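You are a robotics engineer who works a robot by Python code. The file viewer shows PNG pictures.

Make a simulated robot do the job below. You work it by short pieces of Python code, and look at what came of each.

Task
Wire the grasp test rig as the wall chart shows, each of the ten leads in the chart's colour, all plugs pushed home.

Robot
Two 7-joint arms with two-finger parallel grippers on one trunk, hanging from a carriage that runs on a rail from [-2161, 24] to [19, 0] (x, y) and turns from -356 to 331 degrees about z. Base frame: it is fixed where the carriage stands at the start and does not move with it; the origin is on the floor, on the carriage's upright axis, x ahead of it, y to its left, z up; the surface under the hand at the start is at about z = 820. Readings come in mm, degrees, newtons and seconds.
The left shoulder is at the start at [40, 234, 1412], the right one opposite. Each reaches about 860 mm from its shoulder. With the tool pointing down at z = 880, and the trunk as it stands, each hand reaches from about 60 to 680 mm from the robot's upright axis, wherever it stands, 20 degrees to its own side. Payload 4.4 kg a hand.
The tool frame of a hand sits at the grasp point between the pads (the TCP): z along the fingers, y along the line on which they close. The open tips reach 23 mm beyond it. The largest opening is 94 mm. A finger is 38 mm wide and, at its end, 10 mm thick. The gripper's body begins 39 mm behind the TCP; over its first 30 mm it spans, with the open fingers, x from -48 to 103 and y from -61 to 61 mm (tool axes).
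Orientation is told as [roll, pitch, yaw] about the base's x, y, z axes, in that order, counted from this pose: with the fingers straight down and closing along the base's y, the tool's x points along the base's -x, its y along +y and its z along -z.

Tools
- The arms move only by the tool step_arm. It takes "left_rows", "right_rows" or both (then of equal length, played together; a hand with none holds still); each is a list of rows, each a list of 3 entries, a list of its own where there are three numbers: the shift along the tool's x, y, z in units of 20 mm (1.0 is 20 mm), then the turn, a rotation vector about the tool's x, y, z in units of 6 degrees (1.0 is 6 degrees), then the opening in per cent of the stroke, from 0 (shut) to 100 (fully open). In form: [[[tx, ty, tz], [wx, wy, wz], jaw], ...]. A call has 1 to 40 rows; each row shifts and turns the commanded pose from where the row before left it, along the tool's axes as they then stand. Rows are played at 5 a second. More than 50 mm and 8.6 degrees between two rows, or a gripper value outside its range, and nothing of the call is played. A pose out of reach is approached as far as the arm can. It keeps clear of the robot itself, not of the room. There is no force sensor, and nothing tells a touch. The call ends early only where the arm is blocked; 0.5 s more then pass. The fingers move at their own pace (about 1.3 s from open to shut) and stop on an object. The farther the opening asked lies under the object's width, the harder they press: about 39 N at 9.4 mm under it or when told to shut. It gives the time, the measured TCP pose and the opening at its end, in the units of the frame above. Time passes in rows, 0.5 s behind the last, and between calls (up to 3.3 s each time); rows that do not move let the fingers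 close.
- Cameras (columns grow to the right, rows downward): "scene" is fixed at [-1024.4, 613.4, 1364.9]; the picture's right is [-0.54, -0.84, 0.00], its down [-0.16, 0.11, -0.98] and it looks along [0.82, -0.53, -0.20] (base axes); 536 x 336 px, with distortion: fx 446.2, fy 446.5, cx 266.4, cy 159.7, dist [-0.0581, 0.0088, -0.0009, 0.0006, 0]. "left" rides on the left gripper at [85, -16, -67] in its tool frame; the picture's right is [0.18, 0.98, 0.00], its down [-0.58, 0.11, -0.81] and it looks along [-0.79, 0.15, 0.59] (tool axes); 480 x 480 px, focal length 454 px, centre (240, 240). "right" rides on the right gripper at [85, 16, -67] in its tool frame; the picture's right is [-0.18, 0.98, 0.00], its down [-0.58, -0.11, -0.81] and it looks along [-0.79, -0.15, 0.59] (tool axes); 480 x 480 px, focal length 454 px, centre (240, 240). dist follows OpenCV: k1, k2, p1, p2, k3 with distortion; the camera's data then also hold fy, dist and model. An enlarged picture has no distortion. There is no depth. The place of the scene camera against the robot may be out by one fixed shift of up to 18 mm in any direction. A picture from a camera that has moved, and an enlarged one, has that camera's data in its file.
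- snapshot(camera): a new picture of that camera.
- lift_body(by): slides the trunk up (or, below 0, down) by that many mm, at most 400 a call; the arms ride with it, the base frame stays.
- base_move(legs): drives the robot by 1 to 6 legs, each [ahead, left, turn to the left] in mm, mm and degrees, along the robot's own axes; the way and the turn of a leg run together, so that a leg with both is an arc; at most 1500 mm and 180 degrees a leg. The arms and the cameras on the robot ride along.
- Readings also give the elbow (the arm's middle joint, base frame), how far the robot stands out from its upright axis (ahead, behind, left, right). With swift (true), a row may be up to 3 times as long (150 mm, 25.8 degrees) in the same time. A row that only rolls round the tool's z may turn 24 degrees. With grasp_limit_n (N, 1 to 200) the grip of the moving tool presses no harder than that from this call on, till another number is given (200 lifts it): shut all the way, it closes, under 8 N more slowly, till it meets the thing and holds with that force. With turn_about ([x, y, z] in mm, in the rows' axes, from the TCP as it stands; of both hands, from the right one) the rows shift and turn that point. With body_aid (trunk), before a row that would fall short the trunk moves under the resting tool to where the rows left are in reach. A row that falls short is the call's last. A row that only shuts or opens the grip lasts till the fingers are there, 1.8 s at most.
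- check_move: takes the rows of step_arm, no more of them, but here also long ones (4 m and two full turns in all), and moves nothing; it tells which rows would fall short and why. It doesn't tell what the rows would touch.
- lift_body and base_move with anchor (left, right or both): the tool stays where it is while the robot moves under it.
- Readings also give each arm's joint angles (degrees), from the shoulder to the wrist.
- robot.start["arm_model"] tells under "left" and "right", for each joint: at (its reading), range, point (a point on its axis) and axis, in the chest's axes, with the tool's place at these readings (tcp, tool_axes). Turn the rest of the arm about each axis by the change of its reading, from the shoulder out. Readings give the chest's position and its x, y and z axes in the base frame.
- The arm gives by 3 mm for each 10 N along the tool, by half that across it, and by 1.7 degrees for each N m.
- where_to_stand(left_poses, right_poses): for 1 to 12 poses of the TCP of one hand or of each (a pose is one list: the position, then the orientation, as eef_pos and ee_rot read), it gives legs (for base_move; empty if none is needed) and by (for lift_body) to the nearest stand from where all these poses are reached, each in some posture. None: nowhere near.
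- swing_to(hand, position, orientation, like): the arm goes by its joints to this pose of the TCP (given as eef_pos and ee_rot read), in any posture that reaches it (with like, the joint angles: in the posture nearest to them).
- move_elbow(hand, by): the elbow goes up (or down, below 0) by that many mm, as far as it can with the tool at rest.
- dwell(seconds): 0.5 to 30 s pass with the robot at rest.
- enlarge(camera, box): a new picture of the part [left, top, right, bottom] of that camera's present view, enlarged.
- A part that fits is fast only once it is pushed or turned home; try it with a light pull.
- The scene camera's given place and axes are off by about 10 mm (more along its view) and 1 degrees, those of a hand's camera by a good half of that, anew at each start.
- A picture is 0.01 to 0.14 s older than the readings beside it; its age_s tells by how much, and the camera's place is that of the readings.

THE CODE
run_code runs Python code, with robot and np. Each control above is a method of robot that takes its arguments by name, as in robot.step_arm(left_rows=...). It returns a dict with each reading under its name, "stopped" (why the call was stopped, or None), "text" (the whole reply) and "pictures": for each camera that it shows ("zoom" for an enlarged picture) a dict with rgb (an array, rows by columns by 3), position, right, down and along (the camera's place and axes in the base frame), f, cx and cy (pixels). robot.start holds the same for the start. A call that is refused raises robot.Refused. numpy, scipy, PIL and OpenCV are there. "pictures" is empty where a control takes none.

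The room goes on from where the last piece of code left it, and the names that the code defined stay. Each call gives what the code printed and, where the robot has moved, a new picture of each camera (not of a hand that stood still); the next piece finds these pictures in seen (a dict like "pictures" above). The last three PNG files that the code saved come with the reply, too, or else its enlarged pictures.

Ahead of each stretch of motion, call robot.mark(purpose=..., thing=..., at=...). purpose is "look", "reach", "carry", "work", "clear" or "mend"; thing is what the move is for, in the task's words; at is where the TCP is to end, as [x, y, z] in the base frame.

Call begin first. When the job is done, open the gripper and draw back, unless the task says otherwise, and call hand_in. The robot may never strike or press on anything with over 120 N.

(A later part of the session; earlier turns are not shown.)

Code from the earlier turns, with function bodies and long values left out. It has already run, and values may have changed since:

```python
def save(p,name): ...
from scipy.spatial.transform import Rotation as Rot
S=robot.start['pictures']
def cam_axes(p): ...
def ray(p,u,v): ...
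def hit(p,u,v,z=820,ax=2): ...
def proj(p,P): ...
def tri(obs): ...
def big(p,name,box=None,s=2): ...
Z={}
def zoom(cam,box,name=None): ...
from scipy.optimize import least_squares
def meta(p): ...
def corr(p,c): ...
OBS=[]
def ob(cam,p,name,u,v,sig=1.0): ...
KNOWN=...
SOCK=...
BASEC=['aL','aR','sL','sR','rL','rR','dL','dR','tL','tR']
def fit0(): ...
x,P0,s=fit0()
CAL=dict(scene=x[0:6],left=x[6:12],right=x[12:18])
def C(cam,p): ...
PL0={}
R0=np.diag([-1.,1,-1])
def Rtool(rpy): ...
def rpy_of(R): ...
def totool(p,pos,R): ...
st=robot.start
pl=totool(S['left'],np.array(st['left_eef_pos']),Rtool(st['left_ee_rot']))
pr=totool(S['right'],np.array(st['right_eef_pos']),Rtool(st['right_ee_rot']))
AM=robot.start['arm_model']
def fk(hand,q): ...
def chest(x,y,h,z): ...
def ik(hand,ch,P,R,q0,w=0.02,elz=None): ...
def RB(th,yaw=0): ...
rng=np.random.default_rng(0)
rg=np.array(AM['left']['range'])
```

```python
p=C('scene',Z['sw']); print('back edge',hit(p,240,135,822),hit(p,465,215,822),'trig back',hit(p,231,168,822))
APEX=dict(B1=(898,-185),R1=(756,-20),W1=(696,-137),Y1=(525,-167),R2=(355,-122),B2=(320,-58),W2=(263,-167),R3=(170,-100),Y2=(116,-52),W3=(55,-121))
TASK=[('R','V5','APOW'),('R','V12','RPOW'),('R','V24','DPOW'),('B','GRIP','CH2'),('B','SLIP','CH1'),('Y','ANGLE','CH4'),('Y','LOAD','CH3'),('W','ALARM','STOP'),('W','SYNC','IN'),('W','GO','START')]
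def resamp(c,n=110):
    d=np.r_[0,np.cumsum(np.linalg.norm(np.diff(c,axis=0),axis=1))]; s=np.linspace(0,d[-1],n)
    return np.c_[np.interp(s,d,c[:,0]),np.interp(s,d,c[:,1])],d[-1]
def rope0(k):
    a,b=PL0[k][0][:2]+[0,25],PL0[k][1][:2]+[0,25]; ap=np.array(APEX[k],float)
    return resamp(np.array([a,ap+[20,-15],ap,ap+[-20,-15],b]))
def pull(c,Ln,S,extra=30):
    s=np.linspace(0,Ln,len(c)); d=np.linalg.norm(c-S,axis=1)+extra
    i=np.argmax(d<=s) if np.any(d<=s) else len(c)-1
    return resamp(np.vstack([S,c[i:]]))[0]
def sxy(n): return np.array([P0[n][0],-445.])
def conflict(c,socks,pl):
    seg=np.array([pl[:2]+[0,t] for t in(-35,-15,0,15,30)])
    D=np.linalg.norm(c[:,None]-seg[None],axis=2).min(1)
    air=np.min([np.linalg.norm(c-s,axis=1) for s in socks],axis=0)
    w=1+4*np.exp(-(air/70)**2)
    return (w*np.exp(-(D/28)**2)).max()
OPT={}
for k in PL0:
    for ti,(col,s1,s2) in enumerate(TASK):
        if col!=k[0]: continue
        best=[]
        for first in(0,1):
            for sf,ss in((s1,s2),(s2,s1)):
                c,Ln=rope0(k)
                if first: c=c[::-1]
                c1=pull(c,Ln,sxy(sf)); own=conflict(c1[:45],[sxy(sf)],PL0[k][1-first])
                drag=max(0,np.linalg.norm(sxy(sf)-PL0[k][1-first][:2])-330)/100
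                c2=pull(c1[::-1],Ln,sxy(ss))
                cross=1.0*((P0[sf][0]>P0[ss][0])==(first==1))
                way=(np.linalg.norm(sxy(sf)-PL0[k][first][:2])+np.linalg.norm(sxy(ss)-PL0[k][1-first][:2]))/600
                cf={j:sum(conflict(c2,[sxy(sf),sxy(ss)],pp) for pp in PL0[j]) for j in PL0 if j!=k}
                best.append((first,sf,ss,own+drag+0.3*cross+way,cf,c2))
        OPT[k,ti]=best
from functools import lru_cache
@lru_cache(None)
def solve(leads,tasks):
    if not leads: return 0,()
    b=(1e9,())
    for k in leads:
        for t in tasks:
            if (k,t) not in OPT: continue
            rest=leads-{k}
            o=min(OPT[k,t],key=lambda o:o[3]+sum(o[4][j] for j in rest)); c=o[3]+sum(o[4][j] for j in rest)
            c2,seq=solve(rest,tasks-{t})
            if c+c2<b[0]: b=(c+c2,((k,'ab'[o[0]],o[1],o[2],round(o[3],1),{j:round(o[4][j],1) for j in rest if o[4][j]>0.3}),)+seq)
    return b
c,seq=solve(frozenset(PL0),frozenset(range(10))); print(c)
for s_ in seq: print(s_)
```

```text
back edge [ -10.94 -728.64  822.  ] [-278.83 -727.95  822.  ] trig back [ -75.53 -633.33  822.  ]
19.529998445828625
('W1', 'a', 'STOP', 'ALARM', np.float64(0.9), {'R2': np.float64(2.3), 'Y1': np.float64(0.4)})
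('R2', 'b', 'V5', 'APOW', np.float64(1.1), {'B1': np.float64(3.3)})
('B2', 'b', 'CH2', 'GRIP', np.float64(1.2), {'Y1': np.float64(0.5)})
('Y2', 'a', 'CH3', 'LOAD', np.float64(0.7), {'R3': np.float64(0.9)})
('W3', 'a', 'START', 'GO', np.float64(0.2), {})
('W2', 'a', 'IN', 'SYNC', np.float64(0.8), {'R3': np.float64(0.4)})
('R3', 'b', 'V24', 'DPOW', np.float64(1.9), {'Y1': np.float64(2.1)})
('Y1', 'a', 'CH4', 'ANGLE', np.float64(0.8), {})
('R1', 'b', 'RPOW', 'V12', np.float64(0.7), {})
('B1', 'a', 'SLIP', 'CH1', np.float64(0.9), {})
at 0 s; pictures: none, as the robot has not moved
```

```python
from scipy.spatial.transform import Slerp
LAST=robot.start
CMD={h:(np.array(LAST[h+'_eef_pos'],float),Rtool(LAST[h+'_ee_rot']),100.) for h in('left','right')}
def meas(h,r=None):
    r=r or LAST; return np.array(r[h+'_eef_pos'],float),Rtool(r[h+'_ee_rot'])
def plan(start,wps,vmax=40,acc=12,rnd=40,wmax=7.5,n=None):
    """wps: (pos,R,jaw[,speed on the way to it[,corner radius]]) -> list of poses, one per row"""
    Ps=[np.array(start[0],float)]+[np.array(w[0],float) for w in wps]; Rs=[start[1]]+[w[1] for w in wps]; Js=[start[2]]+[w[2] for w in wps]
    Vs=[w[3] if len(w)>3 else vmax for w in wps]; Rn=[w[4] if len(w)>4 else rnd for w in wps]
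    m=len(wps); sl=Slerp(np.arange(m+1),Rot.from_matrix(np.array(Rs)))
    u=np.linspace(0,m,200*m+1); i=np.minimum(u.astype(int),m-1); fr=u-i
    Ps=np.array(Ps); X=Ps[i]+(Ps[i+1]-Ps[i])*fr[:,None]; Ls=np.linalg.norm(np.diff(Ps,axis=0),axis=1)+1e-9
    for k in range(1,m):
        r=min(Rn[k-1],0.5*Ls[k-1],0.5*Ls[k])
        if r<0.5: continue
        a=k-r/Ls[k-1]; b=k+r/Ls[k]; A=Ps[k]+(Ps[k-1]-Ps[k])*r/Ls[k-1]; B=Ps[k]+(Ps[k+1]-Ps[k])*r/Ls[k]
        sel=(u>=a)&(u<=b); t=np.where(u[sel]<k,0.5*(u[sel]-a)/(k-a),0.5+0.5*(u[sel]-k)/(b-k))[:,None]
        X[sel]=(1-t)**2*A+2*t*(1-t)*Ps[k]+t**2*B
    RR=sl(u); dp=np.linalg.norm(np.diff(X,axis=0),axis=1); da=np.degrees((RR[:-1].inv()*RR[1:]).magnitude())
    ds=np.maximum(np.maximum(dp,da*vmax/wmax),1e-6); v=np.array(Vs,float)[i]; v[0]=v[-1]=0
    for k in range(1,len(v)): v[k]=min(v[k],np.sqrt(v[k-1]**2+2*acc*ds[k-1]))
    for k in range(len(v)-2,-1,-1): v[k]=min(v[k],np.sqrt(v[k+1]**2+2*acc*ds[k]))
    T=np.r_[0,np.cumsum(2*ds/(v[1:]+v[:-1]))]; N=n or max(1,int(np.ceil(T[-1])))
    uu=np.interp(np.linspace(0,T[-1],N+1)[1:],T,u); uu[-1]=m
    return [(np.array([np.interp(a,u,X[:,j]) for j in range(3)]),sl(a).as_matrix(),float(np.interp(a,np.arange(m+1),Js))) for a in uu]
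def rows_of(start,poses):
    p,R=start[0],start[1]; out=[]
    for q,Q,j in poses:
        out.append([[float(a) for a in R.T@(q-p)/20],[float(a) for a in np.degrees(Rot.from_matrix(R.T@Q).as_rotvec())/6],float(np.clip(j,0,100))]); p,R=q,Q
    return out
def show(r,h='left'):
    p,R=meas(h,r); print(h,'t',r['time_s'],'pos',p,'rot',r[h+'_ee_rot'],'gap',r[h+'_finger_gap'],'err',p-CMD[h][0],np.degrees(Rot.from_matrix(R@CMD[h][1].T).as_rotvec()),'q',r[h+'_joint angles'],'elbow',r[h+'_elbow'],'stopped',r['stopped'])
def play(left=None,right=None,**kw):
    global LAST
    a={}
    if left: a['left_rows']=rows_of(CMD['left'],left)
    if right: a['right_rows']=rows_of(CMD['right'],right)
    r=robot.step_arm(**a,**kw); LAST=r
    for h,ps in(('left',left),('right',right)):
        if ps: CMD[h]=ps[-1]; show(r,h)
    if r['stopped']: print(r['text'])
    return r
def chest_now():
    return np.array(LAST['chest position'],float),np.array(LAST['chest axes'],float).T
def simq(h,poses,q=None,ch=None,every=1):
    q=np.array(q if q is not None else LAST[h+'_joint angles'],float); ch=ch or chest_now()
    for k,(p,R,j) in enumerate(poses):
        q,e,pts=ik(h,ch,p,R,q,w=0.05)
        if k%every==0 or k==len(poses)-1: print(k,p.round(0),q.round(0),round(e,1),pts[3].round(0))
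    return q
TH=52
Rz=lambda a:Rot.from_euler('z',a,degrees=True).as_matrix()
def pre(P,R): return Rz(90)@(np.array(P,float)-[19,0,0]),Rz(90)@R
Lp,LR=pre([20,-330,1090],RB(TH)); Rp,RR_=pre([-229,-358,1055],Rtool([0,-19,-7]))
print(Lp,rpy_of(LR),Rp,rpy_of(RR_))
lw=[((CMD['left'][0]+Lp)/2+[20,0,10],Rtool([0,22,-95]),70),(Lp,LR,36)]
lp=plan(CMD['left'],lw); rp=plan(CMD['right'],[(Rp,RR_,100)],n=len(lp)); print(len(lp))
simq('left',lp,every=4); simq('right',rp,every=6)
print(robot.check_move(left_rows=rows_of(CMD['left'],lp),right_rows=rows_of(CMD['right'],rp))['text'])
```

```text
[ 330.    1. 1090.] [  0.  52. 180.] [ 358. -248. 1055.] [  0. -19.  83.]
29
0 [ 445.  -54. 1191.] [  68.    9.  -75.  100.   70. -105.   85.] 0.0 [ 391.  261. 1282.]
4 [ 436.  -47. 1182.] [  70.    8.  -78.   98.   74. -106.   64.] 0.0 [ 394.  257. 1290.]
8 [ 425.  -39. 1169.] [  72.    7.  -84.   98.   76. -109.   38.] 0.0 [ 398.  250. 1301.]
12 [ 413.  -31. 1157.] [  74.    6.  -90.   99.   76. -110.   13.] 0.0 [ 402.  242. 1312.]
16 [ 395.  -22. 1141.] [  77.    5.  -99.  106.   69. -110.   -6.] 0.0 [ 406.  234. 1326.]
20 [ 370.  -13. 1121.] [  81.    2. -111.  116.   56. -108.  -17.] 0.0 [ 409.  220. 1345.]
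24 [ 344.   -4. 1101.] [  85.   -2. -126.  125.   39. -105.  -26.] 0.0 [ 411.  195. 1365.]
28 [ 330.    1. 1090.] [  87.   -6. -135.  129.   29. -103.  -30.] 0.0 [ 409.  174. 1375.]
0 [ 294. -339. 1195.] [  19.   78.  -26.  143. -102.   95. -123.] 3.8 [  97. -597. 1334.]
6 [ 304. -324. 1172.] [  18.   75.  -30.  143. -108.   91. -135.] 0.0 [ 101. -592. 1316.]
12 [ 322. -300. 1134.] [  18.   70.  -35.  139. -114.   86. -158.] 0.0 [ 109. -580. 1282.]
18 [ 339. -275. 1097.] [  79.   71. -110.  134. -114.   57. -171.] 0.4 [ 182. -580. 1374.]
24 [ 355. -253. 1063.] [ 101.   54. -146.  129. -124.   33. -171.] 13.0 [ 273. -529. 1434.]
28 [ 358. -248. 1055.] [ 100.   53. -146.  128. -128.   32. -171.] 18.3 [ 283. -521. 1429.]
right hand would fall short: row 23, 24 (row 23: joint 3, 7 at its end (1 is at the shoulder); short by 4.0 mm and 2.0 degrees; another posture of the arm reaches the last pose; with body_aid the robot looks for a place from which the rows are in reach)
at 0 s; pictures: scene
```

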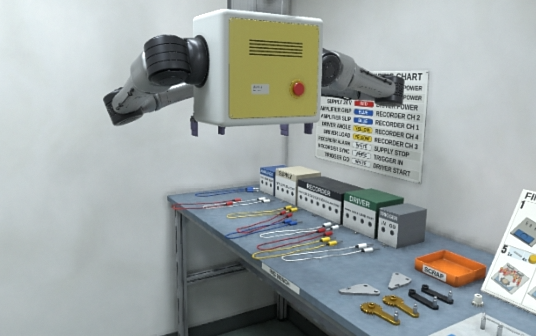

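```python
def margin(h,q):
    rg=np.array(AM[h]['range']); return np.minimum(q-rg[:,0],rg[:,1]-q)
def ikm(ch,P,R,q0):
    c,Rc=ch; Pl=Rc.T@(np.array(P)-c); Rl=Rc.T@R; rg=np.array(AM['left']['range']); mid=rg.mean(1); hw=(rg[:,1]-rg[:,0])/2
    def f(q):
        p,r,pts=fk('left',q); return np.concatenate([p-Pl,200*Rot.from_matrix(r@Rl.T).as_rotvec(),0.5*((q-mid)/hw)**3])
    s=least_squares(f,np.clip(q0,rg[:,0]+1,rg[:,1]-1),bounds=(rg[:,0],rg[:,1]),max_nfev=40)
    return s.x,np.linalg.norm(s.fun[:6]),fk('left',s.x)[2]@Rc.T+c
keys=[(-47,-470,892),(-44,-377,852),(63,-315,852),(63,-300,960),(180,-470,892),(320,-320,852),(320,-300,960),(400,-470,892),(580,-470,892),(664,-232,852),(725,-470,892),(804,-470,892),(857,-447,852)]
for hd,zc in((-60,1412),(-75,1412),(-90,1412),(-75,1300),(-90,1270),(-100,1170)):
    ch=chest(19,0,hd,zc); q=np.array([60,10,-100,97,20,-90,-50.]); out=[]
    for P in keys:
        q1,e,pts=ikm(ch,P,RB(TH),q)
        if e<1: q=q1
        m=margin('left',q1); out.append('%d(j%d)'%(m.min(),m.argmin()+1) if e<1 else 'X%d'%e)
    print(hd,zc,out)
```

```text
-60 1412 ['1(j2)', '10(j2)', '30(j2)', '34(j2)', '30(j2)', '54(j4)', '31(j4)', '47(j2)', '33(j4)', '52(j4)', 'X59', 'X105', 'X147']
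-75 1412 ['13(j2)', '18(j2)', '37(j2)', '32(j4)', '42(j2)', '46(j4)', '24(j4)', '63(j4)', '55(j4)', '39(j7)', 'X22', 'X69', 'X113']
-90 1412 ['26(j2)', '28(j2)', '42(j6)', '27(j4)', '49(j4)', '41(j4)', '19(j4)', '53(j4)', '67(j4)', '62(j5)', '17(j4)', 'X45', 'X92']
-75 1300 ['17(j2)', '22(j2)', '32(j4)', '15(j4)', '40(j4)', '25(j4)', '6(j4)', '43(j4)', '40(j7)', '5(j7)', '28(j3)', 'X20', 'X61']
-90 1270 ['26(j6)', '18(j6)', '18(j6)', '6(j4)', '26(j4)', '14(j4)', 'X21', '30(j4)', '50(j4)', '49(j4)', '18(j5)', '19(j5)', 'X28']
-100 1170 ['14(j6)', '3(j6)', '0(j6)', 'X40', '7(j4)', 'X20', 'X101', '13(j4)', '35(j4)', '36(j2)', '40(j2)', '35(j5)', '10(j5)']
at 0 s; pictures: none, as the robot has not moved
```

```python
robot.mark(purpose='look',thing='wall chart',at=[294,-339,1195])
LAST=robot.move_elbow(hand='right',by=-130); show(LAST,'right'); print(LAST['stands out'])
zoom('scene',[315,65,435,140],'chart2')
```

```text
right t 1.3 pos [ 293.9 -339.5 1195.2] rot [0.0, 0.1, 0.1] gap 94.2 err [ 0.  -0.3  0. ] [-0.   0.1  0. ] q [5.1, 60.3, -3.8, 143.8, -107.0, 114.6, -127.6] elbow [84.9, -557.8, 1229.5] stopped None
[494.0, 94.0, 321.0, 643.0]
at 1 s; pictures: scene, chart2.png
```

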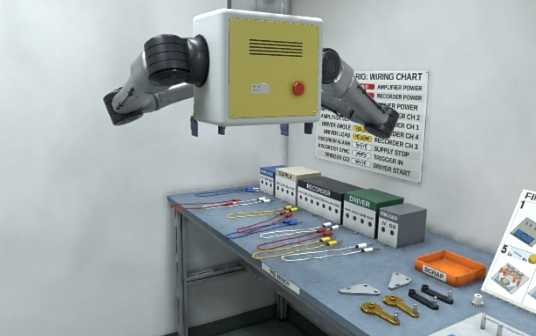

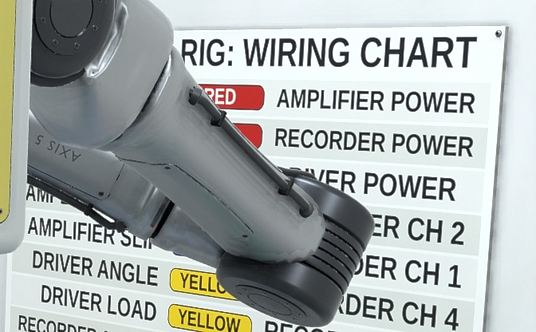

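```python
robot.mark(purpose='reach',thing='white lead for TRIGGER GO - DRIVER START',at=[-35,-445,1192])
LAST=robot.base_move(legs=[[20,0,0],[0,0,-90]]); print(LAST['text'])
for h in('left','right'): CMD[h]=(*meas(h),100.)
```

```text
time_s: 5.8
left_eef_pos: [-36.9, -445.8, 1191.2]
left_ee_rot: [0.1, -0.1, -89.7]
left_finger_gap: 94.2
left_joint angles: [68.1, 8.4, -74.6, 99.4, 70.0, -104.7, 85.5]
left_elbow: [276.2, -389.9, 1279.9]
right_eef_pos: [-322.6, -296.6, 1194.5]
right_ee_rot: [0.1, 0.1, -89.7]
right_finger_gap: 94.2
right_joint angles: [5.1, 60.4, -3.9, 143.8, -107.0, 114.5, -127.6]
right_elbow: [-542.5, -88.5, 1228.0]
trunk travel left (down, up): [-550.0, 220.0]
robot x, y, heading: [17.1, -0.8, -89.7]
stands out: [493.0, 94.0, 321.0, 643.0]
chest position: [15.5, 0.7, 1413.5]
chest axes: [[0.0048, -1.0, -0.0001], [1.0, 0.0048, -0.0001], [0.0001, -0.0001, 1.0]]
at 6 s; pictures: scene, right, left
```

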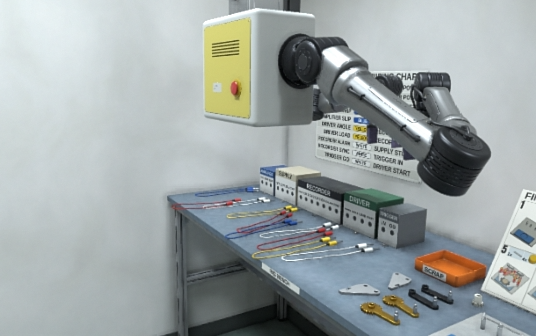

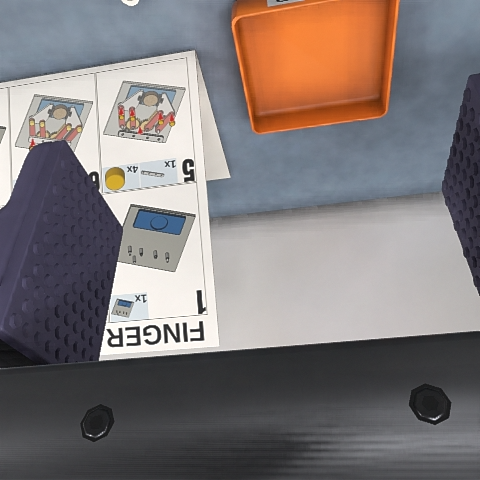

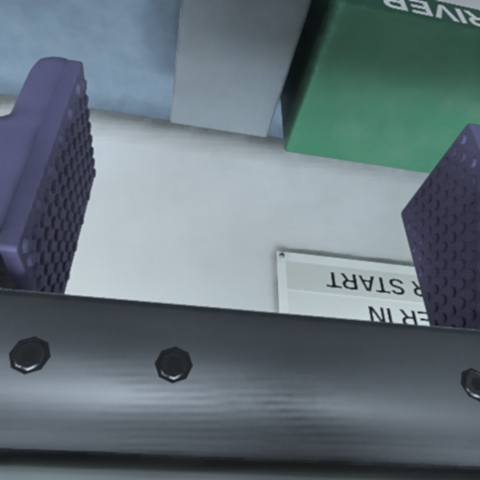

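```python
Z['L1']=meta(LAST['pictures']['left']) if 'left' in LAST.get('pictures',{}) else None
VIEWS={}
def keep(name,cam='left',box=None):
    p=robot.snapshot(camera=cam)['pictures'][cam] if box is None else robot.enlarge(camera=cam,box=[int(round(b)) for b in box])['pictures']['zoom']
    Z[name]=p; VIEWS[name]=(cam,*meas('left'),LAST['left_finger_gap']); return p
keep('v1')
s0=CMD['left']; T1=np.array([-14,-385,1020.])
lp=plan(s0,[((s0[0]+T1)/2+[0,0,10],Rtool([0,22,-185]),68),(T1,RB(TH),34)],wmax=8.3)
print(len(lp)); simq('left',lp,every=5)
print(robot.check_move(left_rows=rows_of(s0,lp))['text'])
```

```text
26
0 [ -37. -445. 1190.] [  68.    8.  -75.   99.   70. -105.   84.] 0.0 [ 277. -389. 1282.]
5 [ -33. -435. 1164.] [  70.    7.  -81.   96.   74. -106.   52.] 0.0 [ 266. -393. 1290.]
10 [ -28. -422. 1131.] [  72.    4.  -91.   94.   74. -107.   16.] 0.0 [ 247. -396. 1299.]
15 [ -23. -408. 1093.] [  76.    1. -105.   99.   63. -105.  -12.] 0.0 [ 227. -400. 1314.]
20 [ -18. -394. 1049.] [  80.   -4. -125.  107.   42.  -97.  -28.] 0.0 [ 203. -402. 1331.]
25 [ -14. -385. 1020.] [  82.   -8. -139.  111.   24.  -91.  -35.] 0.0 [ 181. -400. 1339.]
every row is in reach
at 6 s; pictures: scene
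```

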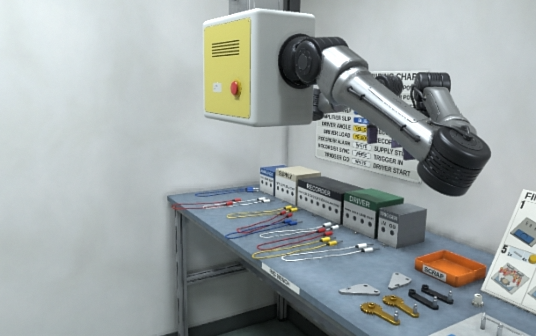

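```python
robot.mark(purpose='reach',thing='white lead for TRIGGER GO - DRIVER START',at=[-14,-385,1020])
play(left=lp)
keep('v2'); big(Z['v2'],'v2.png')
zoom('scene',[310,130,450,270],'s2')
```

```text
left t 11.5 pos [ -14.3 -385.9 1020.2] rot [0.2, 51.8, 90.0] gap 31.9 err [-0.3 -0.9  0.2] [ 0.2   0.12 -0.16] q [77.9, -3.3, -133.9, 110.6, 20.5, -93.6, -41.0] elbow [207.8, -401.0, 1313.5] stopped None
at 11 s; pictures: scene, left, v2.png, s2.png
```

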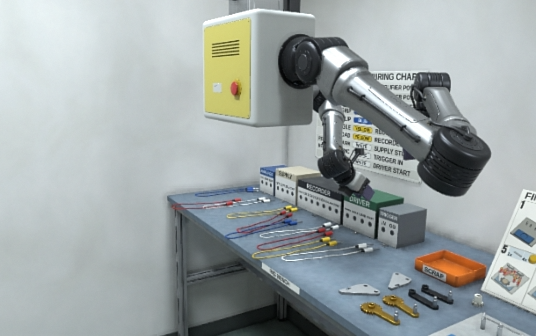

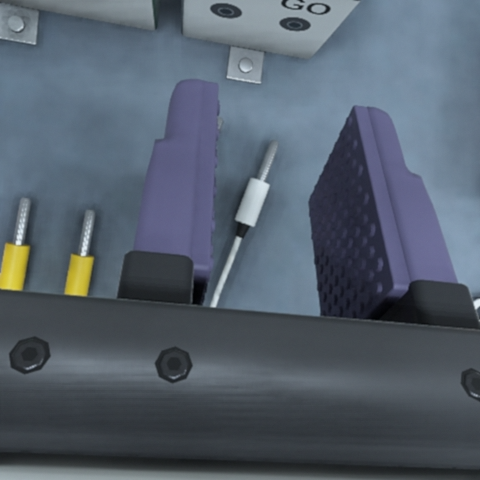

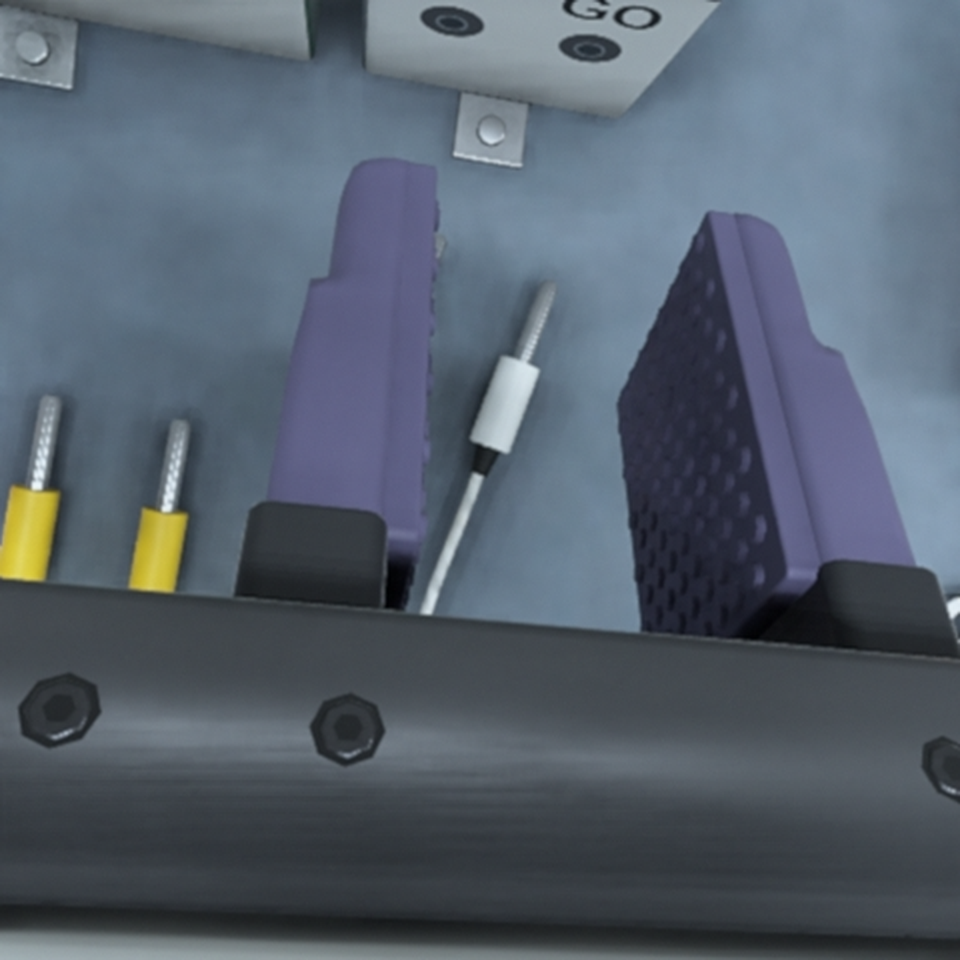

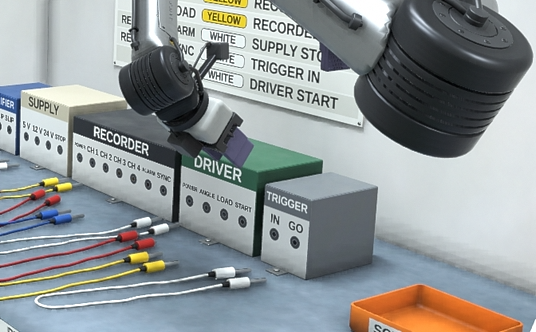

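```python
save(keep('v2a','left',[170,0,330,160]),'a.png'); save(keep('v2b','left',[290,85,450,245]),'b.png'); save(keep('s2b','scene',[325,145,405,205]),'c.png')
```

```text
at 11 s; pictures: a.png, b.png, c.png
```

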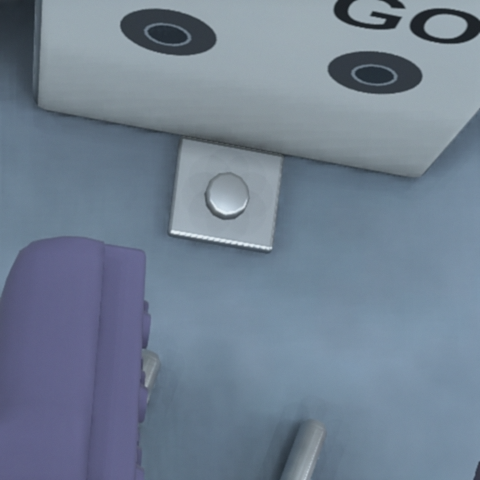

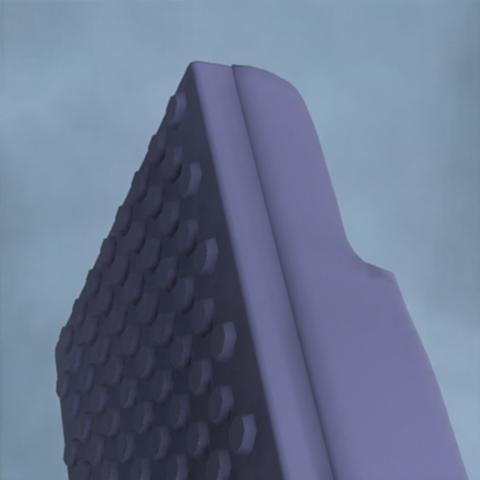

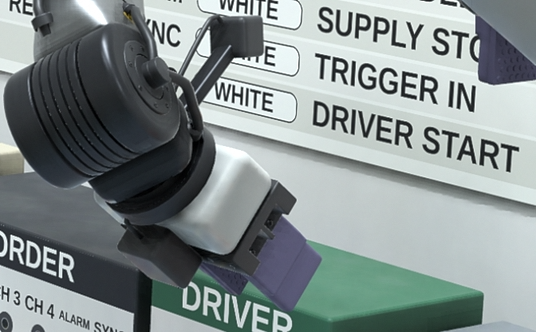

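```python
save(keep('v2c','left',[150,130,330,310]),'a.png'); save(keep('v2d','left',[290,170,450,330]),'b.png'); save(keep('v2e','left',[0,0,180,180]),'c.png')
```

```text
at 11 s; pictures: a.png, b.png, c.png
```

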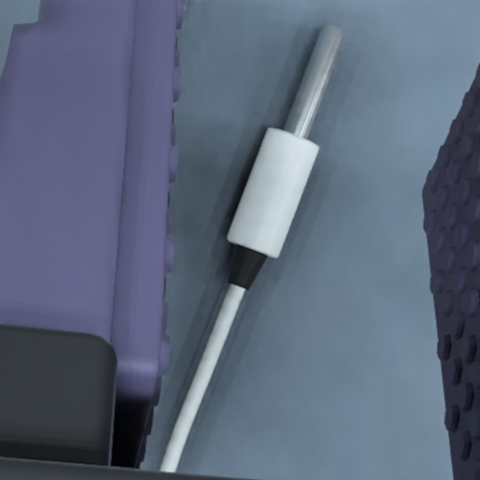

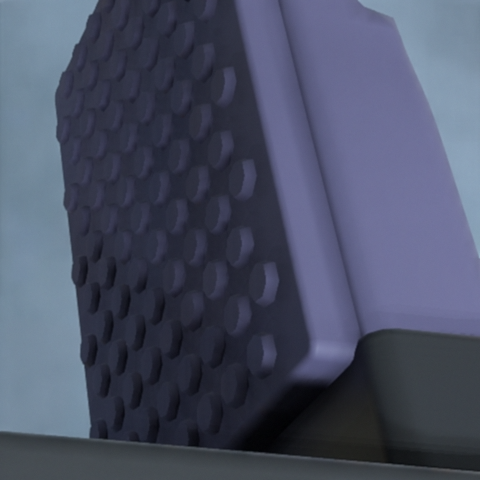

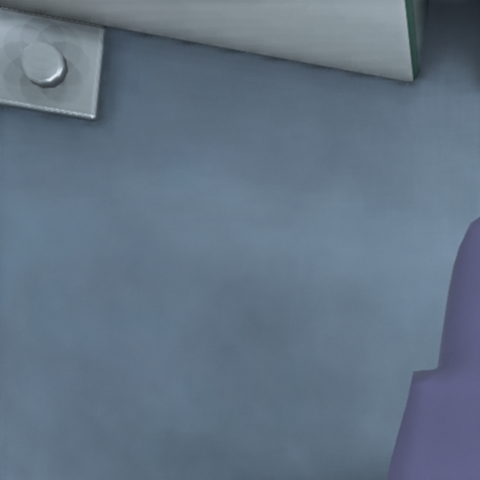

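```python
np.set_printoptions(precision=3,suppress=True,linewidth=160)
VIEWS['v0']=('left',np.array(st['left_eef_pos']),Rtool(st['left_ee_rot']),94.2); Z['v0']=S['left']
for n in('v0','v1','v2','v2a'):
    q=totool(Z[n],*VIEWS[n][1:3]); print(n,q['position'],q['right'],q['along'],Z[n]['position'])
np.set_printoptions(precision=2,suppress=True,linewidth=160)
p=C('scene',Z['s2b']); tp,tR=meas('left')
for n,uv,dx in [('finger low',(292,312),-24),('finger front',(322,260),-24),('conn low',(180,291),-20),('conn low far',(165,285),0),('conn back',(118,247),20),('rail low',(252,277),-55),('wrist low',(70,186),0)]:
    P=hit(p,*uv,tp[0]+dx,0); print(n,P,tR.T@(P-tp))
```

```text
v0 [ 85.129 -16.568 -66.671] [ 0.183  0.983 -0.003] [-0.792  0.15   0.592] [ 360.1  -70.6 1258.4]
v1 [ 84.766 -15.837 -68.076] [0.185 0.983 0.001] [-0.791  0.148  0.594] [ -53.3 -361.  1259.1]
v2 [ 85.804 -14.462 -68.081] [0.186 0.983 0.004] [-0.792  0.148  0.593] [   0.4 -385.5 1129.7]
v2a [ 85.804 -14.462 -68.081] [0.186 0.983 0.004] [-0.792  0.148  0.593] [   0.4 -385.5 1129.7]
finger low [ -38.3  -391.86  991.34] [-19.    23.92  22.61]
finger front [ -38.3  -413.72 1019.5 ] [16.66 23.92 22.38]
conn low [ -34.3  -308.41 1014.28] [-52.57  20.2  -57.17]
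conn low far [ -14.3  -315.25 1012.12] [-50.04   0.18 -50.53]
conn back [   5.7  -296.62 1032.29] [-45.71 -19.73 -77.71]
rail low [ -69.3  -328.72 1027.82] [-29.38  55.17 -49.45]
wrist low [ -14.3  -242.93 1077.94] [ -43.03    0.52 -148.06]
at 11 s; pictures: none, as the robot has not moved
```

```python
al=np.array([-0.7917,0.149,0.593]); al/=np.linalg.norm(al); rt=np.array([0.185,0.983,0.]); rt-=al*(rt@al); rt/=np.linalg.norm(rt)
NOM=np.array([rt,np.cross(al,rt),al]); NOMP=np.array([85.,-16,-67])
def camtool(p):
    R=cam_axes(p).T@NOM; R=Rot.from_matrix(R).as_matrix(); return np.array(p['position'])-R@NOMP,R
def intool(p):
    q=meta(p); q['position']=NOMP; q['right'],q['down'],q['along']=NOM; return q
FOB=[]
def fob(p,gap,sx,sy,u,v,sig=2): FOB.append((intool(p),gap,sx,sy,u,v,sig))
fob(Z['v2b'],31.9,1,1,190,62); fob(Z['v2b'],31.9,-1,1,56,350,3); fob(Z['v2a'],31.9,1,-1,146,250)
fob(S['left'],94.2,1,1,470,124.5,1); fob(S['left'],94.2,-1,1,402.5,213,1.5); fob(Z['la'],94.2,1,-1,165,124,1.5)
for k,uv in dict(IN=(168,33.5),GO=(374.5,73.5),tL=(38,107),tR=(418,179),tscrew=(227,195)).items(): ob('left',Z['v2a'],k,*uv,1.5 if k in('tL','tR') else 1)
for k,uv in dict(dscrew=(43,64),dR=(414,81)).items(): ob('left',Z['v2e'],k,*uv,1.5)
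ob('scene',Z['sc'],'tscrew',380,261,1.5); ob('scene',Z['sc'],'dscrew',209,187,1.5)
BOX=dict(APOW=(0,0),GRIP=(0,1),SLIP=(0,2),V5=(1,0),V12=(1,1),V24=(1,2),STOP=(1,3),RPOW=(2,0),CH1=(2,1),CH2=(2,2),CH3=(2,3),CH4=(2,4),ALARM=(2,5),SYNC=(2,6),DPOW=(3,0),ANGLE=(3,1),LOAD=(3,2),START=(3,3),IN=(4,0),GO=(4,1))
PZ={}   # point -> (height over the table, sigma)
for n in('redback','wtip1','wtip2','btip1','btip2'): PZ[n]=(7.5,2)
PZ['blueloop']=(2,1); PZ['corner']=(0,1)
for n in BASEC: PZ[n]=(0,0.5)
EXTRA=[]
def projm(p,c,P,dv=None):
    q=corr(p,c)
    if dv is not None: q=corr(q,dv)
    return proj(q,P)
def fit(verbose=True,camsig=0.5):
    global CAL,PT,G
    names=sorted({o[2] for o in OBS}-set(KNOWN)-set(SOCK))
    vk=lambda p:tuple(np.round(p['position'],2))
    views=sorted({vk(o[1]) for o in OBS if o[0]!='scene'}); nv=len(views)
    g0=G if 'G' in globals() else np.r_[822,870,-499.5,-0.5,40,0.7,19,23,[804,662,478,176,-7],np.zeros(5)]
    x0=np.r_[CAL['scene'],CAL['left'],CAL['right'],g0,np.zeros(6*nv),np.zeros(3*len(names))]; b=36+6*nv
    for i,n in enumerate(names):
        o=[o for o in OBS if o[2]==n][-1]; x0[b+3*i:b+3*i+3]=PT[n] if n in PT else hit(C(o[0],o[1]),o[3],o[4],829)
    ci=dict(scene=0,left=6,right=12)
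    def pts(x):
        P={n:x[b+3*i:b+3*i+3] for i,n in enumerate(names)}; P.update(KNOWN); g=x[18:36]
        for n,(bx,k) in BOX.items():
            xx=g[8+bx]-g[4]*k; P[n]=np.array([xx,g[2]+g[3]*(xx-400)/100+g[13+bx],g[1]])
        return P
    def f(x,tags=None):
        P=pts(x); g=x[18:36]; r=[]; cache={}
        for cam,p,n,u,v,s in OBS:
            key=(cam,vk(p),p['f'],p['cx'],p['cy'])
            if key not in cache:
                q=corr(p,x[ci[cam]:ci[cam]+6])
                if cam!='scene': j=views.index(vk(p)); q=corr(q,x[36+6*j:42+6*j])
                cache[key]=q
            r+=list((proj(cache[key],P[n])-[u,v])/s)
            if tags is not None: tags+=[(cam,n)]*2
        for p,gap,sx,sy,u,v,s in FOB:
            r+=list((projm(p,x[6:12],[sx*g[6],sy*(gap/2+g[5]),g[7]])-[u,v])/s)
            if tags is not None: tags+=[('finger',sx,sy,gap)]*2
        r+=list(x[0:3]/13)+list(x[3:6]/0.8)+list(x[6:9]/4)+list(x[9:12]/0.5)+list(x[12:15]/4)+list(x[15:18]/0.5)
        r+=[(g[0]-820)/10,(g[4]-40)/0.3,(g[5]-0.7)/0.5,(g[6]-18.8)/0.3,(g[7]-22.8)/0.3]+list(g[13:18]/1.5)
        r+=list((x[36:b].reshape(-1,6)/[camsig,camsig,camsig,.08,.08,.08]).ravel())
        for n in names:
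            if n in PZ: r.append((P[n][2]-g[0]-PZ[n][0])/PZ[n][1])
            if n in BASEC: bx='asrdt'.index(n[0]); r.append((P[n][1]-g[2]-g[3]*(P[n][0]-400)/100-g[13+bx])/1)
        for e in EXTRA: r+=list(np.atleast_1d(e(P,g)))
        return np.array(r)
    s=least_squares(f,x0,loss='soft_l1',x_scale='jac',max_nfev=30); x=s.x
    CAL=dict(scene=x[0:6],left=x[6:12],right=x[12:18]); G=x[18:36]; PT=pts(x)
    if verbose:
        cov=np.sqrt(np.diag(np.linalg.inv(s.jac.T@s.jac)))
        print('cost',round(s.cost,1),'scene',x[:6],'\nleft',x[6:12],cov[6:12],'\nG',G,'\nsd',cov[18:36])
        print('views',x[36:b].reshape(-1,6))
        tags=[]; r=f(x,tags); print([(t,round(a,1)) for t,a in zip(tags,r) if abs(a)>2.5])
PT=dict(P0); fit()
print('cam in tool',corr(intool(Z['v2']),CAL['left'])['position'])
p=C('left',Z['v2c']); zt=G[0]
for n,uv in dict(tip=(333,26),front=(294,136),rear=(253,250),boot=(238,287)).items(): print(n,hit(p,*uv,zt+8))
print('dia',np.linalg.norm(hit(p,267,129,zt+8)-hit(p,319,146,zt+8)))
```

```text
cost 19.9 scene [ 8.75 -3.49 -8.89  1.15 -1.07 -0.91] 
left [-7.24  1.79 -1.4  -0.69 -0.41 -0.11] [0.64 0.7  0.78 0.29 0.27 0.15] 
G [ 821.79  870.14 -504.72   -1.08   39.97    0.79   18.48   22.81  813.42  668.95  483.85  179.14   -7.29    0.05   -0.2    -0.07   -0.21    0.43] 
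sd [2.06 1.86 1.64 0.38 0.21 0.19 0.23 0.3  3.92 3.01 2.21 1.41 1.   1.   0.82 0.82 1.   1.07]
views [[-0.02  0.06  0.06 -0.01 -0.    0.  ]
 [-0.05  0.02  0.01  0.   -0.01  0.  ]
 [ 0.02 -0.    0.01  0.    0.01  0.  ]]
[]
cam in tool [ 83.72 -23.13 -69.27]
tip [ -51.72 -440.83  829.79]
front [ -45.16 -412.34  829.79]
rear [ -38.22 -382.77  829.79]
boot [ -35.54 -373.12  829.79]
dia 13.877251956127617
at 11 s; pictures: none, as the robot has not moved
```

```python
ob('left',Z['v2c'],'w3b_tip',333,26,2); ob('left',Z['v2c'],'w3b_boot',238,287,1.5)
print('W3a tip',hit(C('left',Z['v2a']),148,350,zt+7))
p=C('scene',Z['se']); print(hit(p,486,113,829),hit(p,444,117,829),hit(p,511,129,829),hit(p,469,133,829))
YAW0=-0.63
fw=lambda yaw:np.array([np.sin(np.radians(yaw)),-np.cos(np.radians(yaw)),0])
T2=np.array([-2,-385,897.])
robot.mark(purpose='reach',thing='white lead, first plug',at=T2.tolist())
play(left=plan(CMD['left'],[(T2,RB(TH,-8),40)],vmax=35))
print(camtool(LAST['pictures']['left'])[0]-CMD['left'][0]) if 'left' in LAST['pictures'] else None
keep('v3'); big(Z['v3'],'a.png'); print(camtool(Z['v3'])[0]-CMD['left'][0])
```

```text
W3a tip [ -13.16 -450.7   828.79]
[ -16.7  -444.85  829.  ] [  -5.19 -405.18  829.  ] [ -55.59 -436.02  829.  ] [ -44.09 -397.39  829.  ]
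left t 14.0 pos [  -3.2 -386.3  897. ] rot [0.1, 51.8, 82.4] gap 36.9 err [-1.2 -1.3  0. ] [0.21 0.03 0.32] q [54.5, 7.5, -126.1, 93.6, -5.7, -80.7, -58.6] elbow [276.5, -335.0, 1178.1] stopped None
[-1.15  1.31  1.37]
at 14 s; pictures: scene, left, a.png
```

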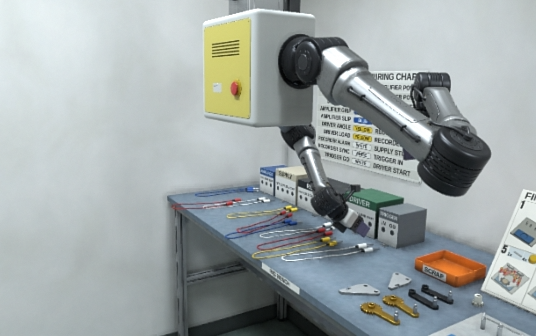

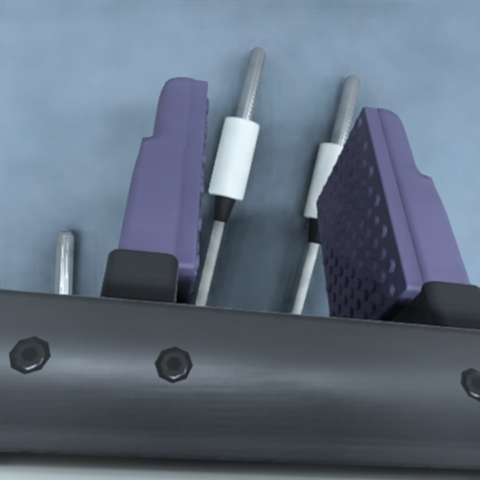

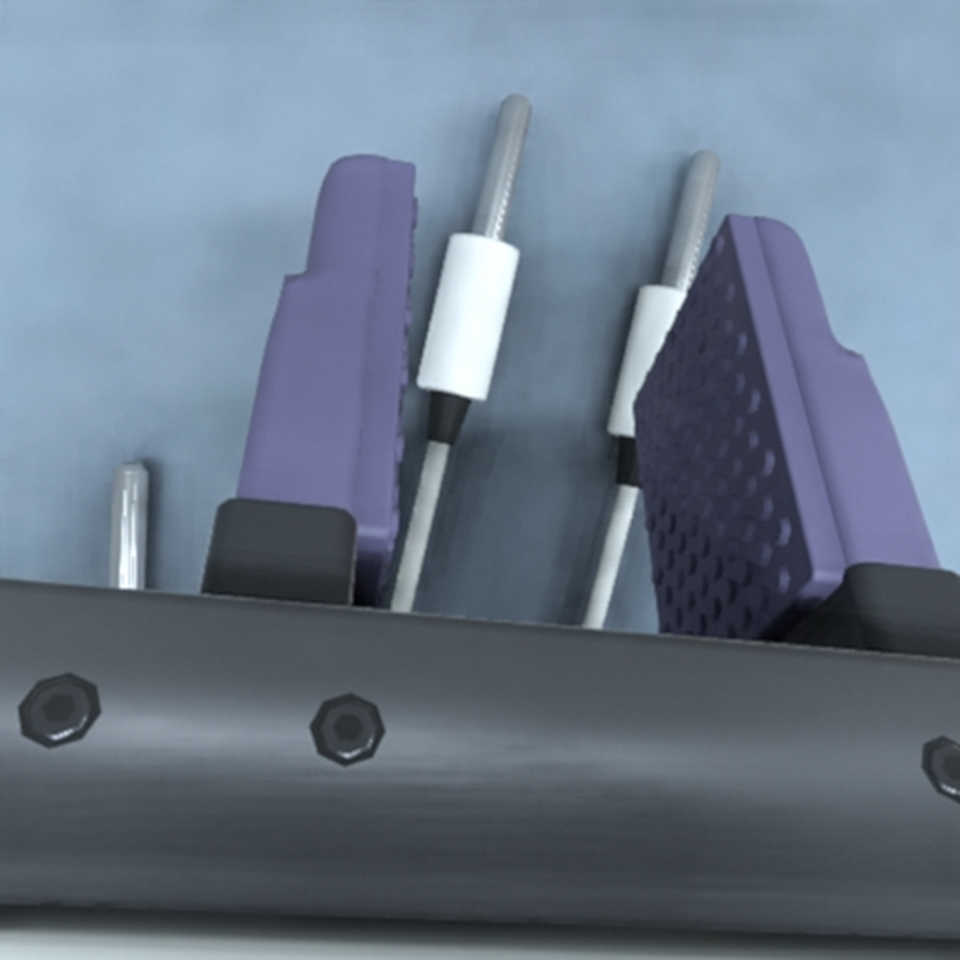

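```python
save(keep('v3a','left',[150,35,360,245]),'a.png'); save(keep('v3b','left',[250,60,450,260]),'b.png'); save(keep('s3','scene',[320,205,400,265]),'c.png')
```

```text
at 14 s; pictures: a.png, b.png, c.png
```

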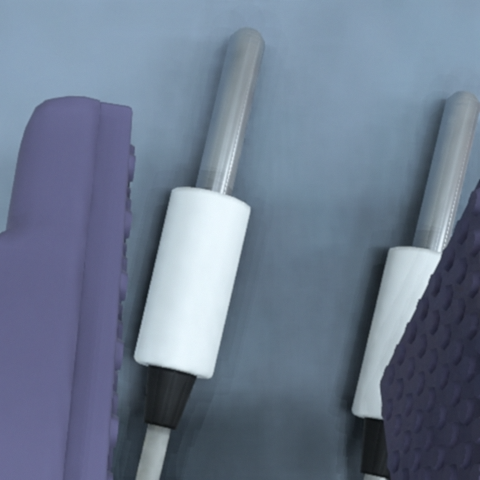

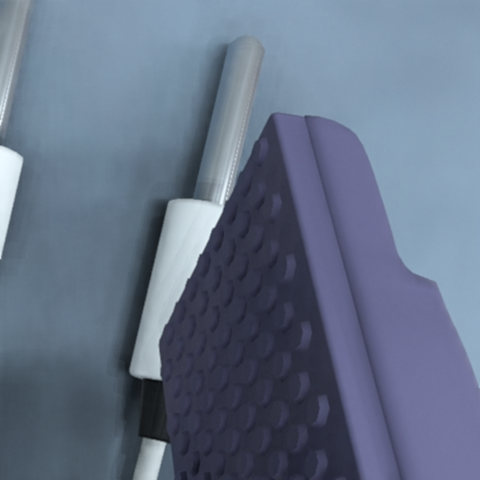

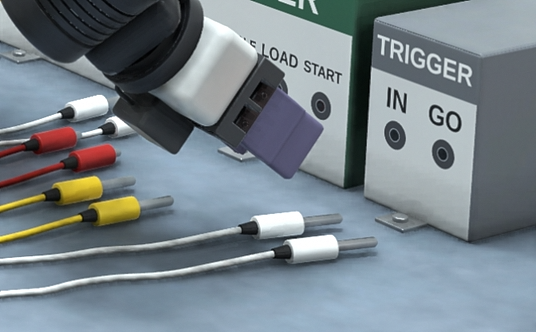

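```python
ob('left',Z['v3b'],'w3b_tip',249,36,2.5); ob('left',Z['v3b'],'w3b_boot',153,439,2.5)
ob('left',Z['v3b'],'w3b_rl',130,373,2); ob('left',Z['v3b'],'w3b_fl',168,201,2); ob('left',Z['v2c'],'w3b_rl',227,239,1.5); ob('left',Z['v2c'],'w3b_fl',267,129,1.5)
ob('left',Z['v3a'],'w3a_tip',250,28,2); ob('left',Z['v3a'],'w3a_boot',160,426,2); ob('left',Z['v2a'],'w3a_tip',148,349,3)
ob('left',Z['v2'],'y2b_tip',90.3,209.7,0.7); ob('left',Z['v3'],'y2b_tip',66.3,230.5,0.8)
for k,uv in dict(w3a_tip=(342,218),w3a_boot=(241,229),w3b_tip=(376,241),w3b_boot=(275,252),y2b_tip=(174,201),IN=(395,135),GO=(443,154),START=(321,106),tscrew=(400,216)).items(): ob('scene',Z['s3'],k,*uv,1)
for n in('w3a_tip','w3a_boot','w3b_tip','w3b_boot','w3b_rl','w3b_fl','y2b_tip'): PZ[n]=(7.2,0.7)
fob(Z['v3b'],36.9,1,1,273,112,2); fob(Z['v3a'],36.9,1,-1,132,107,2)
fit(camsig=0.8)
print('cam in tool',corr(intool(Z['v2']),CAL['left'])['position'])
for n in('w3a_tip','w3a_boot','w3b_tip','w3b_boot','w3b_rl','w3b_fl','y2b_tip','IN','GO','START'): print(n,PT[n])
def atpose(p,pos,R):
    q=meta(p); q['position']=pos+R@NOMP; q['right'],q['down'],q['along']=NOM@R.T; return corr(q,CAL['left'])
for nm,p in(('given',C('left',Z['v3a'])),('cmd',atpose(Z['v3a'],*CMD['left'][:2]))):
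    H={n:hit(p,*uv,G[0]+7.2) for n,uv in dict(tip=(250,28),fl=(172,189),fr=(251,207),rl=(135,359),rr=(212,378),boot=(160,426)).items()}
    F=(H['fl']+H['fr'])/2; Rr=(H['rl']+H['rr'])/2; d=H['tip']-H['boot']
    print(nm,'front',F,'len',np.linalg.norm(F-Rr),'dia',np.linalg.norm(H['fl']-H['fr']),np.linalg.norm(H['rl']-H['rr']),'pin',np.linalg.norm(H['tip']-F),'yaw',np.degrees(np.arctan2(d[0],-d[1])))
```

```text
cost 26.8 scene [  4.96  -7.31 -10.24   1.03  -0.95  -0.75] 
left [-7.17  1.48 -1.35 -0.82 -0.43 -0.13] [0.53 0.67 0.77 0.27 0.24 0.14] 
G [ 820.51  869.49 -504.72   -1.26   39.96    0.8    18.51   22.84  813.37  668.92  483.86  178.94   -7.24   -0.03   -0.25   -0.12   -0.14    0.57] 
sd [1.57 1.49 1.57 0.34 0.18 0.17 0.22 0.3  3.56 2.73 2.03 1.19 0.83 1.   0.82 0.82 0.98 1.08]
views [[-0.18  0.41  0.69 -0.03 -0.    0.01]
 [ 0.06 -0.24 -0.12  0.    0.   -0.02]
 [-0.13  0.05  0.05  0.   -0.01  0.01]
 [ 0.07 -0.08  0.03  0.01  0.01  0.01]]
[]
cam in tool [ 83.88 -23.08 -69.  ]
w3a_tip [ -13.68 -449.83  827.27]
w3a_boot [   3.06 -381.69  827.53]
w3b_tip [ -52.2  -439.94  827.47]
w3b_boot [ -35.55 -372.19  827.78]
w3b_rl [ -31.38 -383.59  827.65]
w3b_fl [ -38.21 -412.32  827.65]
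y2b_tip [  61.77 -379.32  827.17]
IN [  -7.24 -499.04  869.49]
GO [ -47.21 -498.54  869.49]
START [  59.05 -500.58  869.49]
given front [  -6.53 -420.53  827.71] len 30.039008924888076 dia 14.012873688648169 13.766967321780566 pin 29.72011283197399 yaw -13.909768344520499
cmd front [  -5.44 -421.99  827.71] len 29.85617604256839 dia 13.920810847396547 13.66315810355026 pin 29.595748691059946 yaw -14.206304092778566
at 14 s; pictures: none, as the robot has not moved
```

```python
ZT=820.3; ZG=849.7; OFF=31.7
def grasp_pose(front,yaw,off=OFF,zg=None):
    P=np.array(front,float)-off*fw(yaw); P[2]=ZG if zg is None else zg; return P,RB(TH,yaw)
def hold(jaw,n=1): p,R,_=CMD['left']; return [(p,R,jaw)]*n
gp,gR=grasp_pose([-5.6,-421.9,0],-14.1); print(gp)
robot.mark(purpose='reach',thing='white lead, first plug',at=gp.tolist())
lp=plan(CMD['left'],[(gp+[0,0,18],gR,29,22,8),(gp,gR,27,12)],acc=9)
play(left=lp+[(gp,gR,0)])
save(keep('g1','left',[160,0,400,240]),'a.png'); save(keep('s4','scene',[320,205,400,265]),'c.png'); print(camtool(Z['g1'])[0]-CMD['left'][0])
```

```text
[   2.12 -391.16  849.7 ]
left t 16.5 pos [   1.9 -388.8  849.1] rot [0.0, 52.0, 76.1] gap 12.0 err [-0.22  2.36 -0.6 ] [ 0.  -0.   0.2] q [49.8, 8.3, -126.1, 84.7, -13.1, -70.0, -59.9] elbow [282.8, -311.5, 1160.6] stopped None
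[-0.29  1.53  0.96]
at 17 s; pictures: scene, left, a.png, c.png
```

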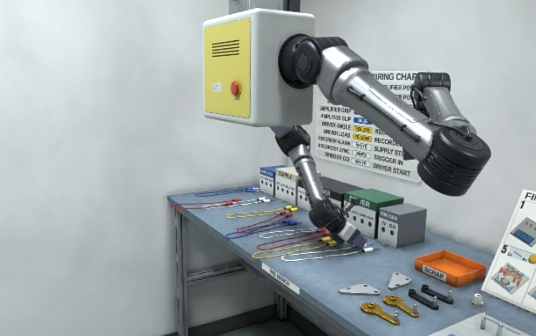

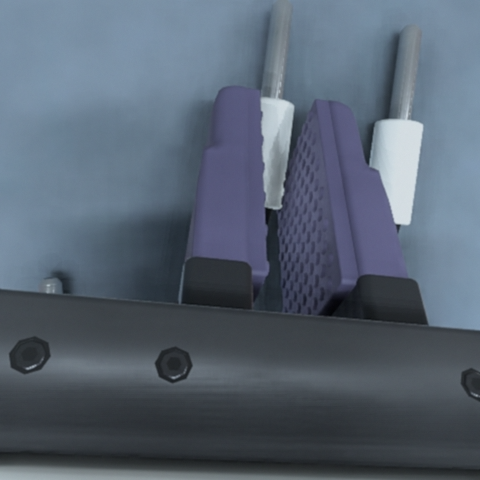

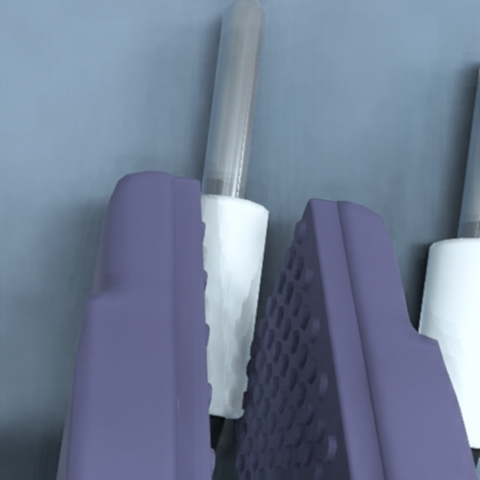

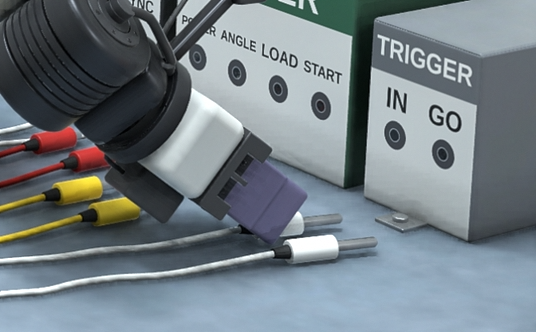

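```python
def local(p,yaw=0):
    "picture in the grip frame: origin TCP, axes as base when yaw=0"
    return atpose(p,np.zeros(3),RB(TH,0))
q=local(Z['g1'])
for n,uv in dict(tip=(246,-3),fr=(269,210),pinbase=(223,196),rr=(243,414)).items(): print(n,hit(q,*uv,-22.4))
print('finger corners',hit(q,200,180,1.0),hit(q,311,198,1.0))
q=C('scene',Z['s4']); gp=CMD['left'][0]; gR=CMD['left'][1]
for c in([19,9,22.85],[-19,9,22.85],[19,12,22.85],[-19,12,22.85],[19,-7,22.85]): print(c,proj(q,gp+gR@np.array(c)))
big(Z['s4'],'a.png',box=(200,140,400,280),s=4)
```

```text
tip [ -0.14 -63.06 -22.4 ]
fr [ -7.23 -33.6  -22.4 ]
pinbase [ -0.21 -34.56 -22.4 ]
rr [ -6.99  -3.63 -22.4 ]
finger corners [  6.93 -29.33   1.  ] [ -6.78 -29.31   1.  ]
[19, 9, 22.85] [306.27 190.59]
[-19, 9, 22.85] [269.72 241.29]
[19, 12, 22.85] [308.82 192.28]
[-19, 12, 22.85] [272.2  243.08]
[19, -7, 22.85] [292.86 181.7 ]
at 17 s; pictures: a.png
```

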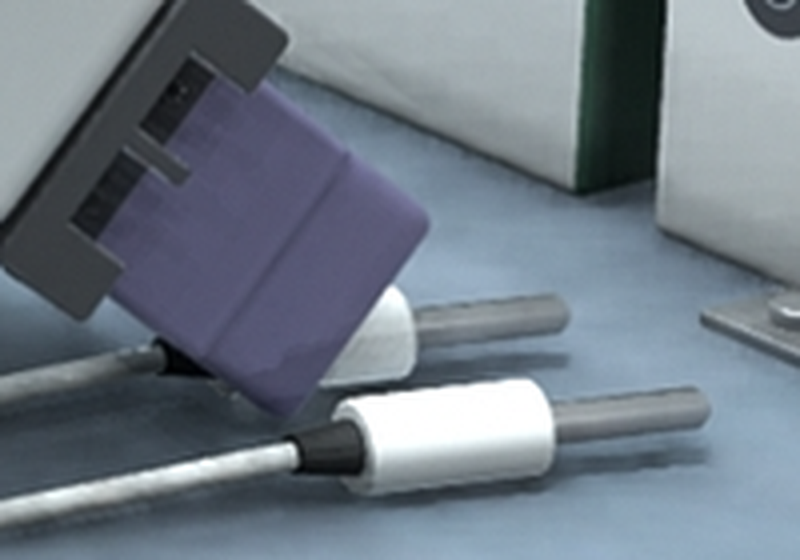

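```python
def home_pose(sock,off,drop,lat=0.):
    P=PT[sock]-off*fw(YAW0)+[0,0,drop]; return P,RB(TH,YAW0)
hp,hR=home_pose('START',33.6,22.4)
T=hp-37*fw(YAW0)+[0,0,22]; p0,R0_,_=CMD['left']
robot.mark(purpose='carry',thing='white lead plug to DRIVER START',at=T.tolist())
play(left=plan(CMD['left'],[(p0+[4,4,60],R0_,0,25,30),(T,hR,0,25)],acc=9))
def errs(p):
    a=meas('left')[0]-CMD['left'][0]; b=camtool(p)[0]-CMD['left'][0]; print('err read',a,'cam',b,'mean',(a+b)/2); return (a+b)/2
save(keep('h1','left',[160,0,400,240]),'a.png'); save(keep('s5','scene',[330,200,390,245]),'c.png'); errs(Z['h1'])
```

```text
left t 18.5 pos [  59.9 -429.4  914.8] rot [0.2, 51.9, 89.6] gap 11.9 err [0.07 0.58 0.91] [0.1  0.12 0.07] q [55.7, 16.8, -120.5, 96.8, -5.6, -79.5, -60.4] elbow [331.9, -331.4, 1191.9] stopped None
err read [0.07 0.58 0.91] cam [-0.05  1.94  2.03] mean [0.01 1.26 1.47]
at 19 s; pictures: scene, left, a.png, c.png
```

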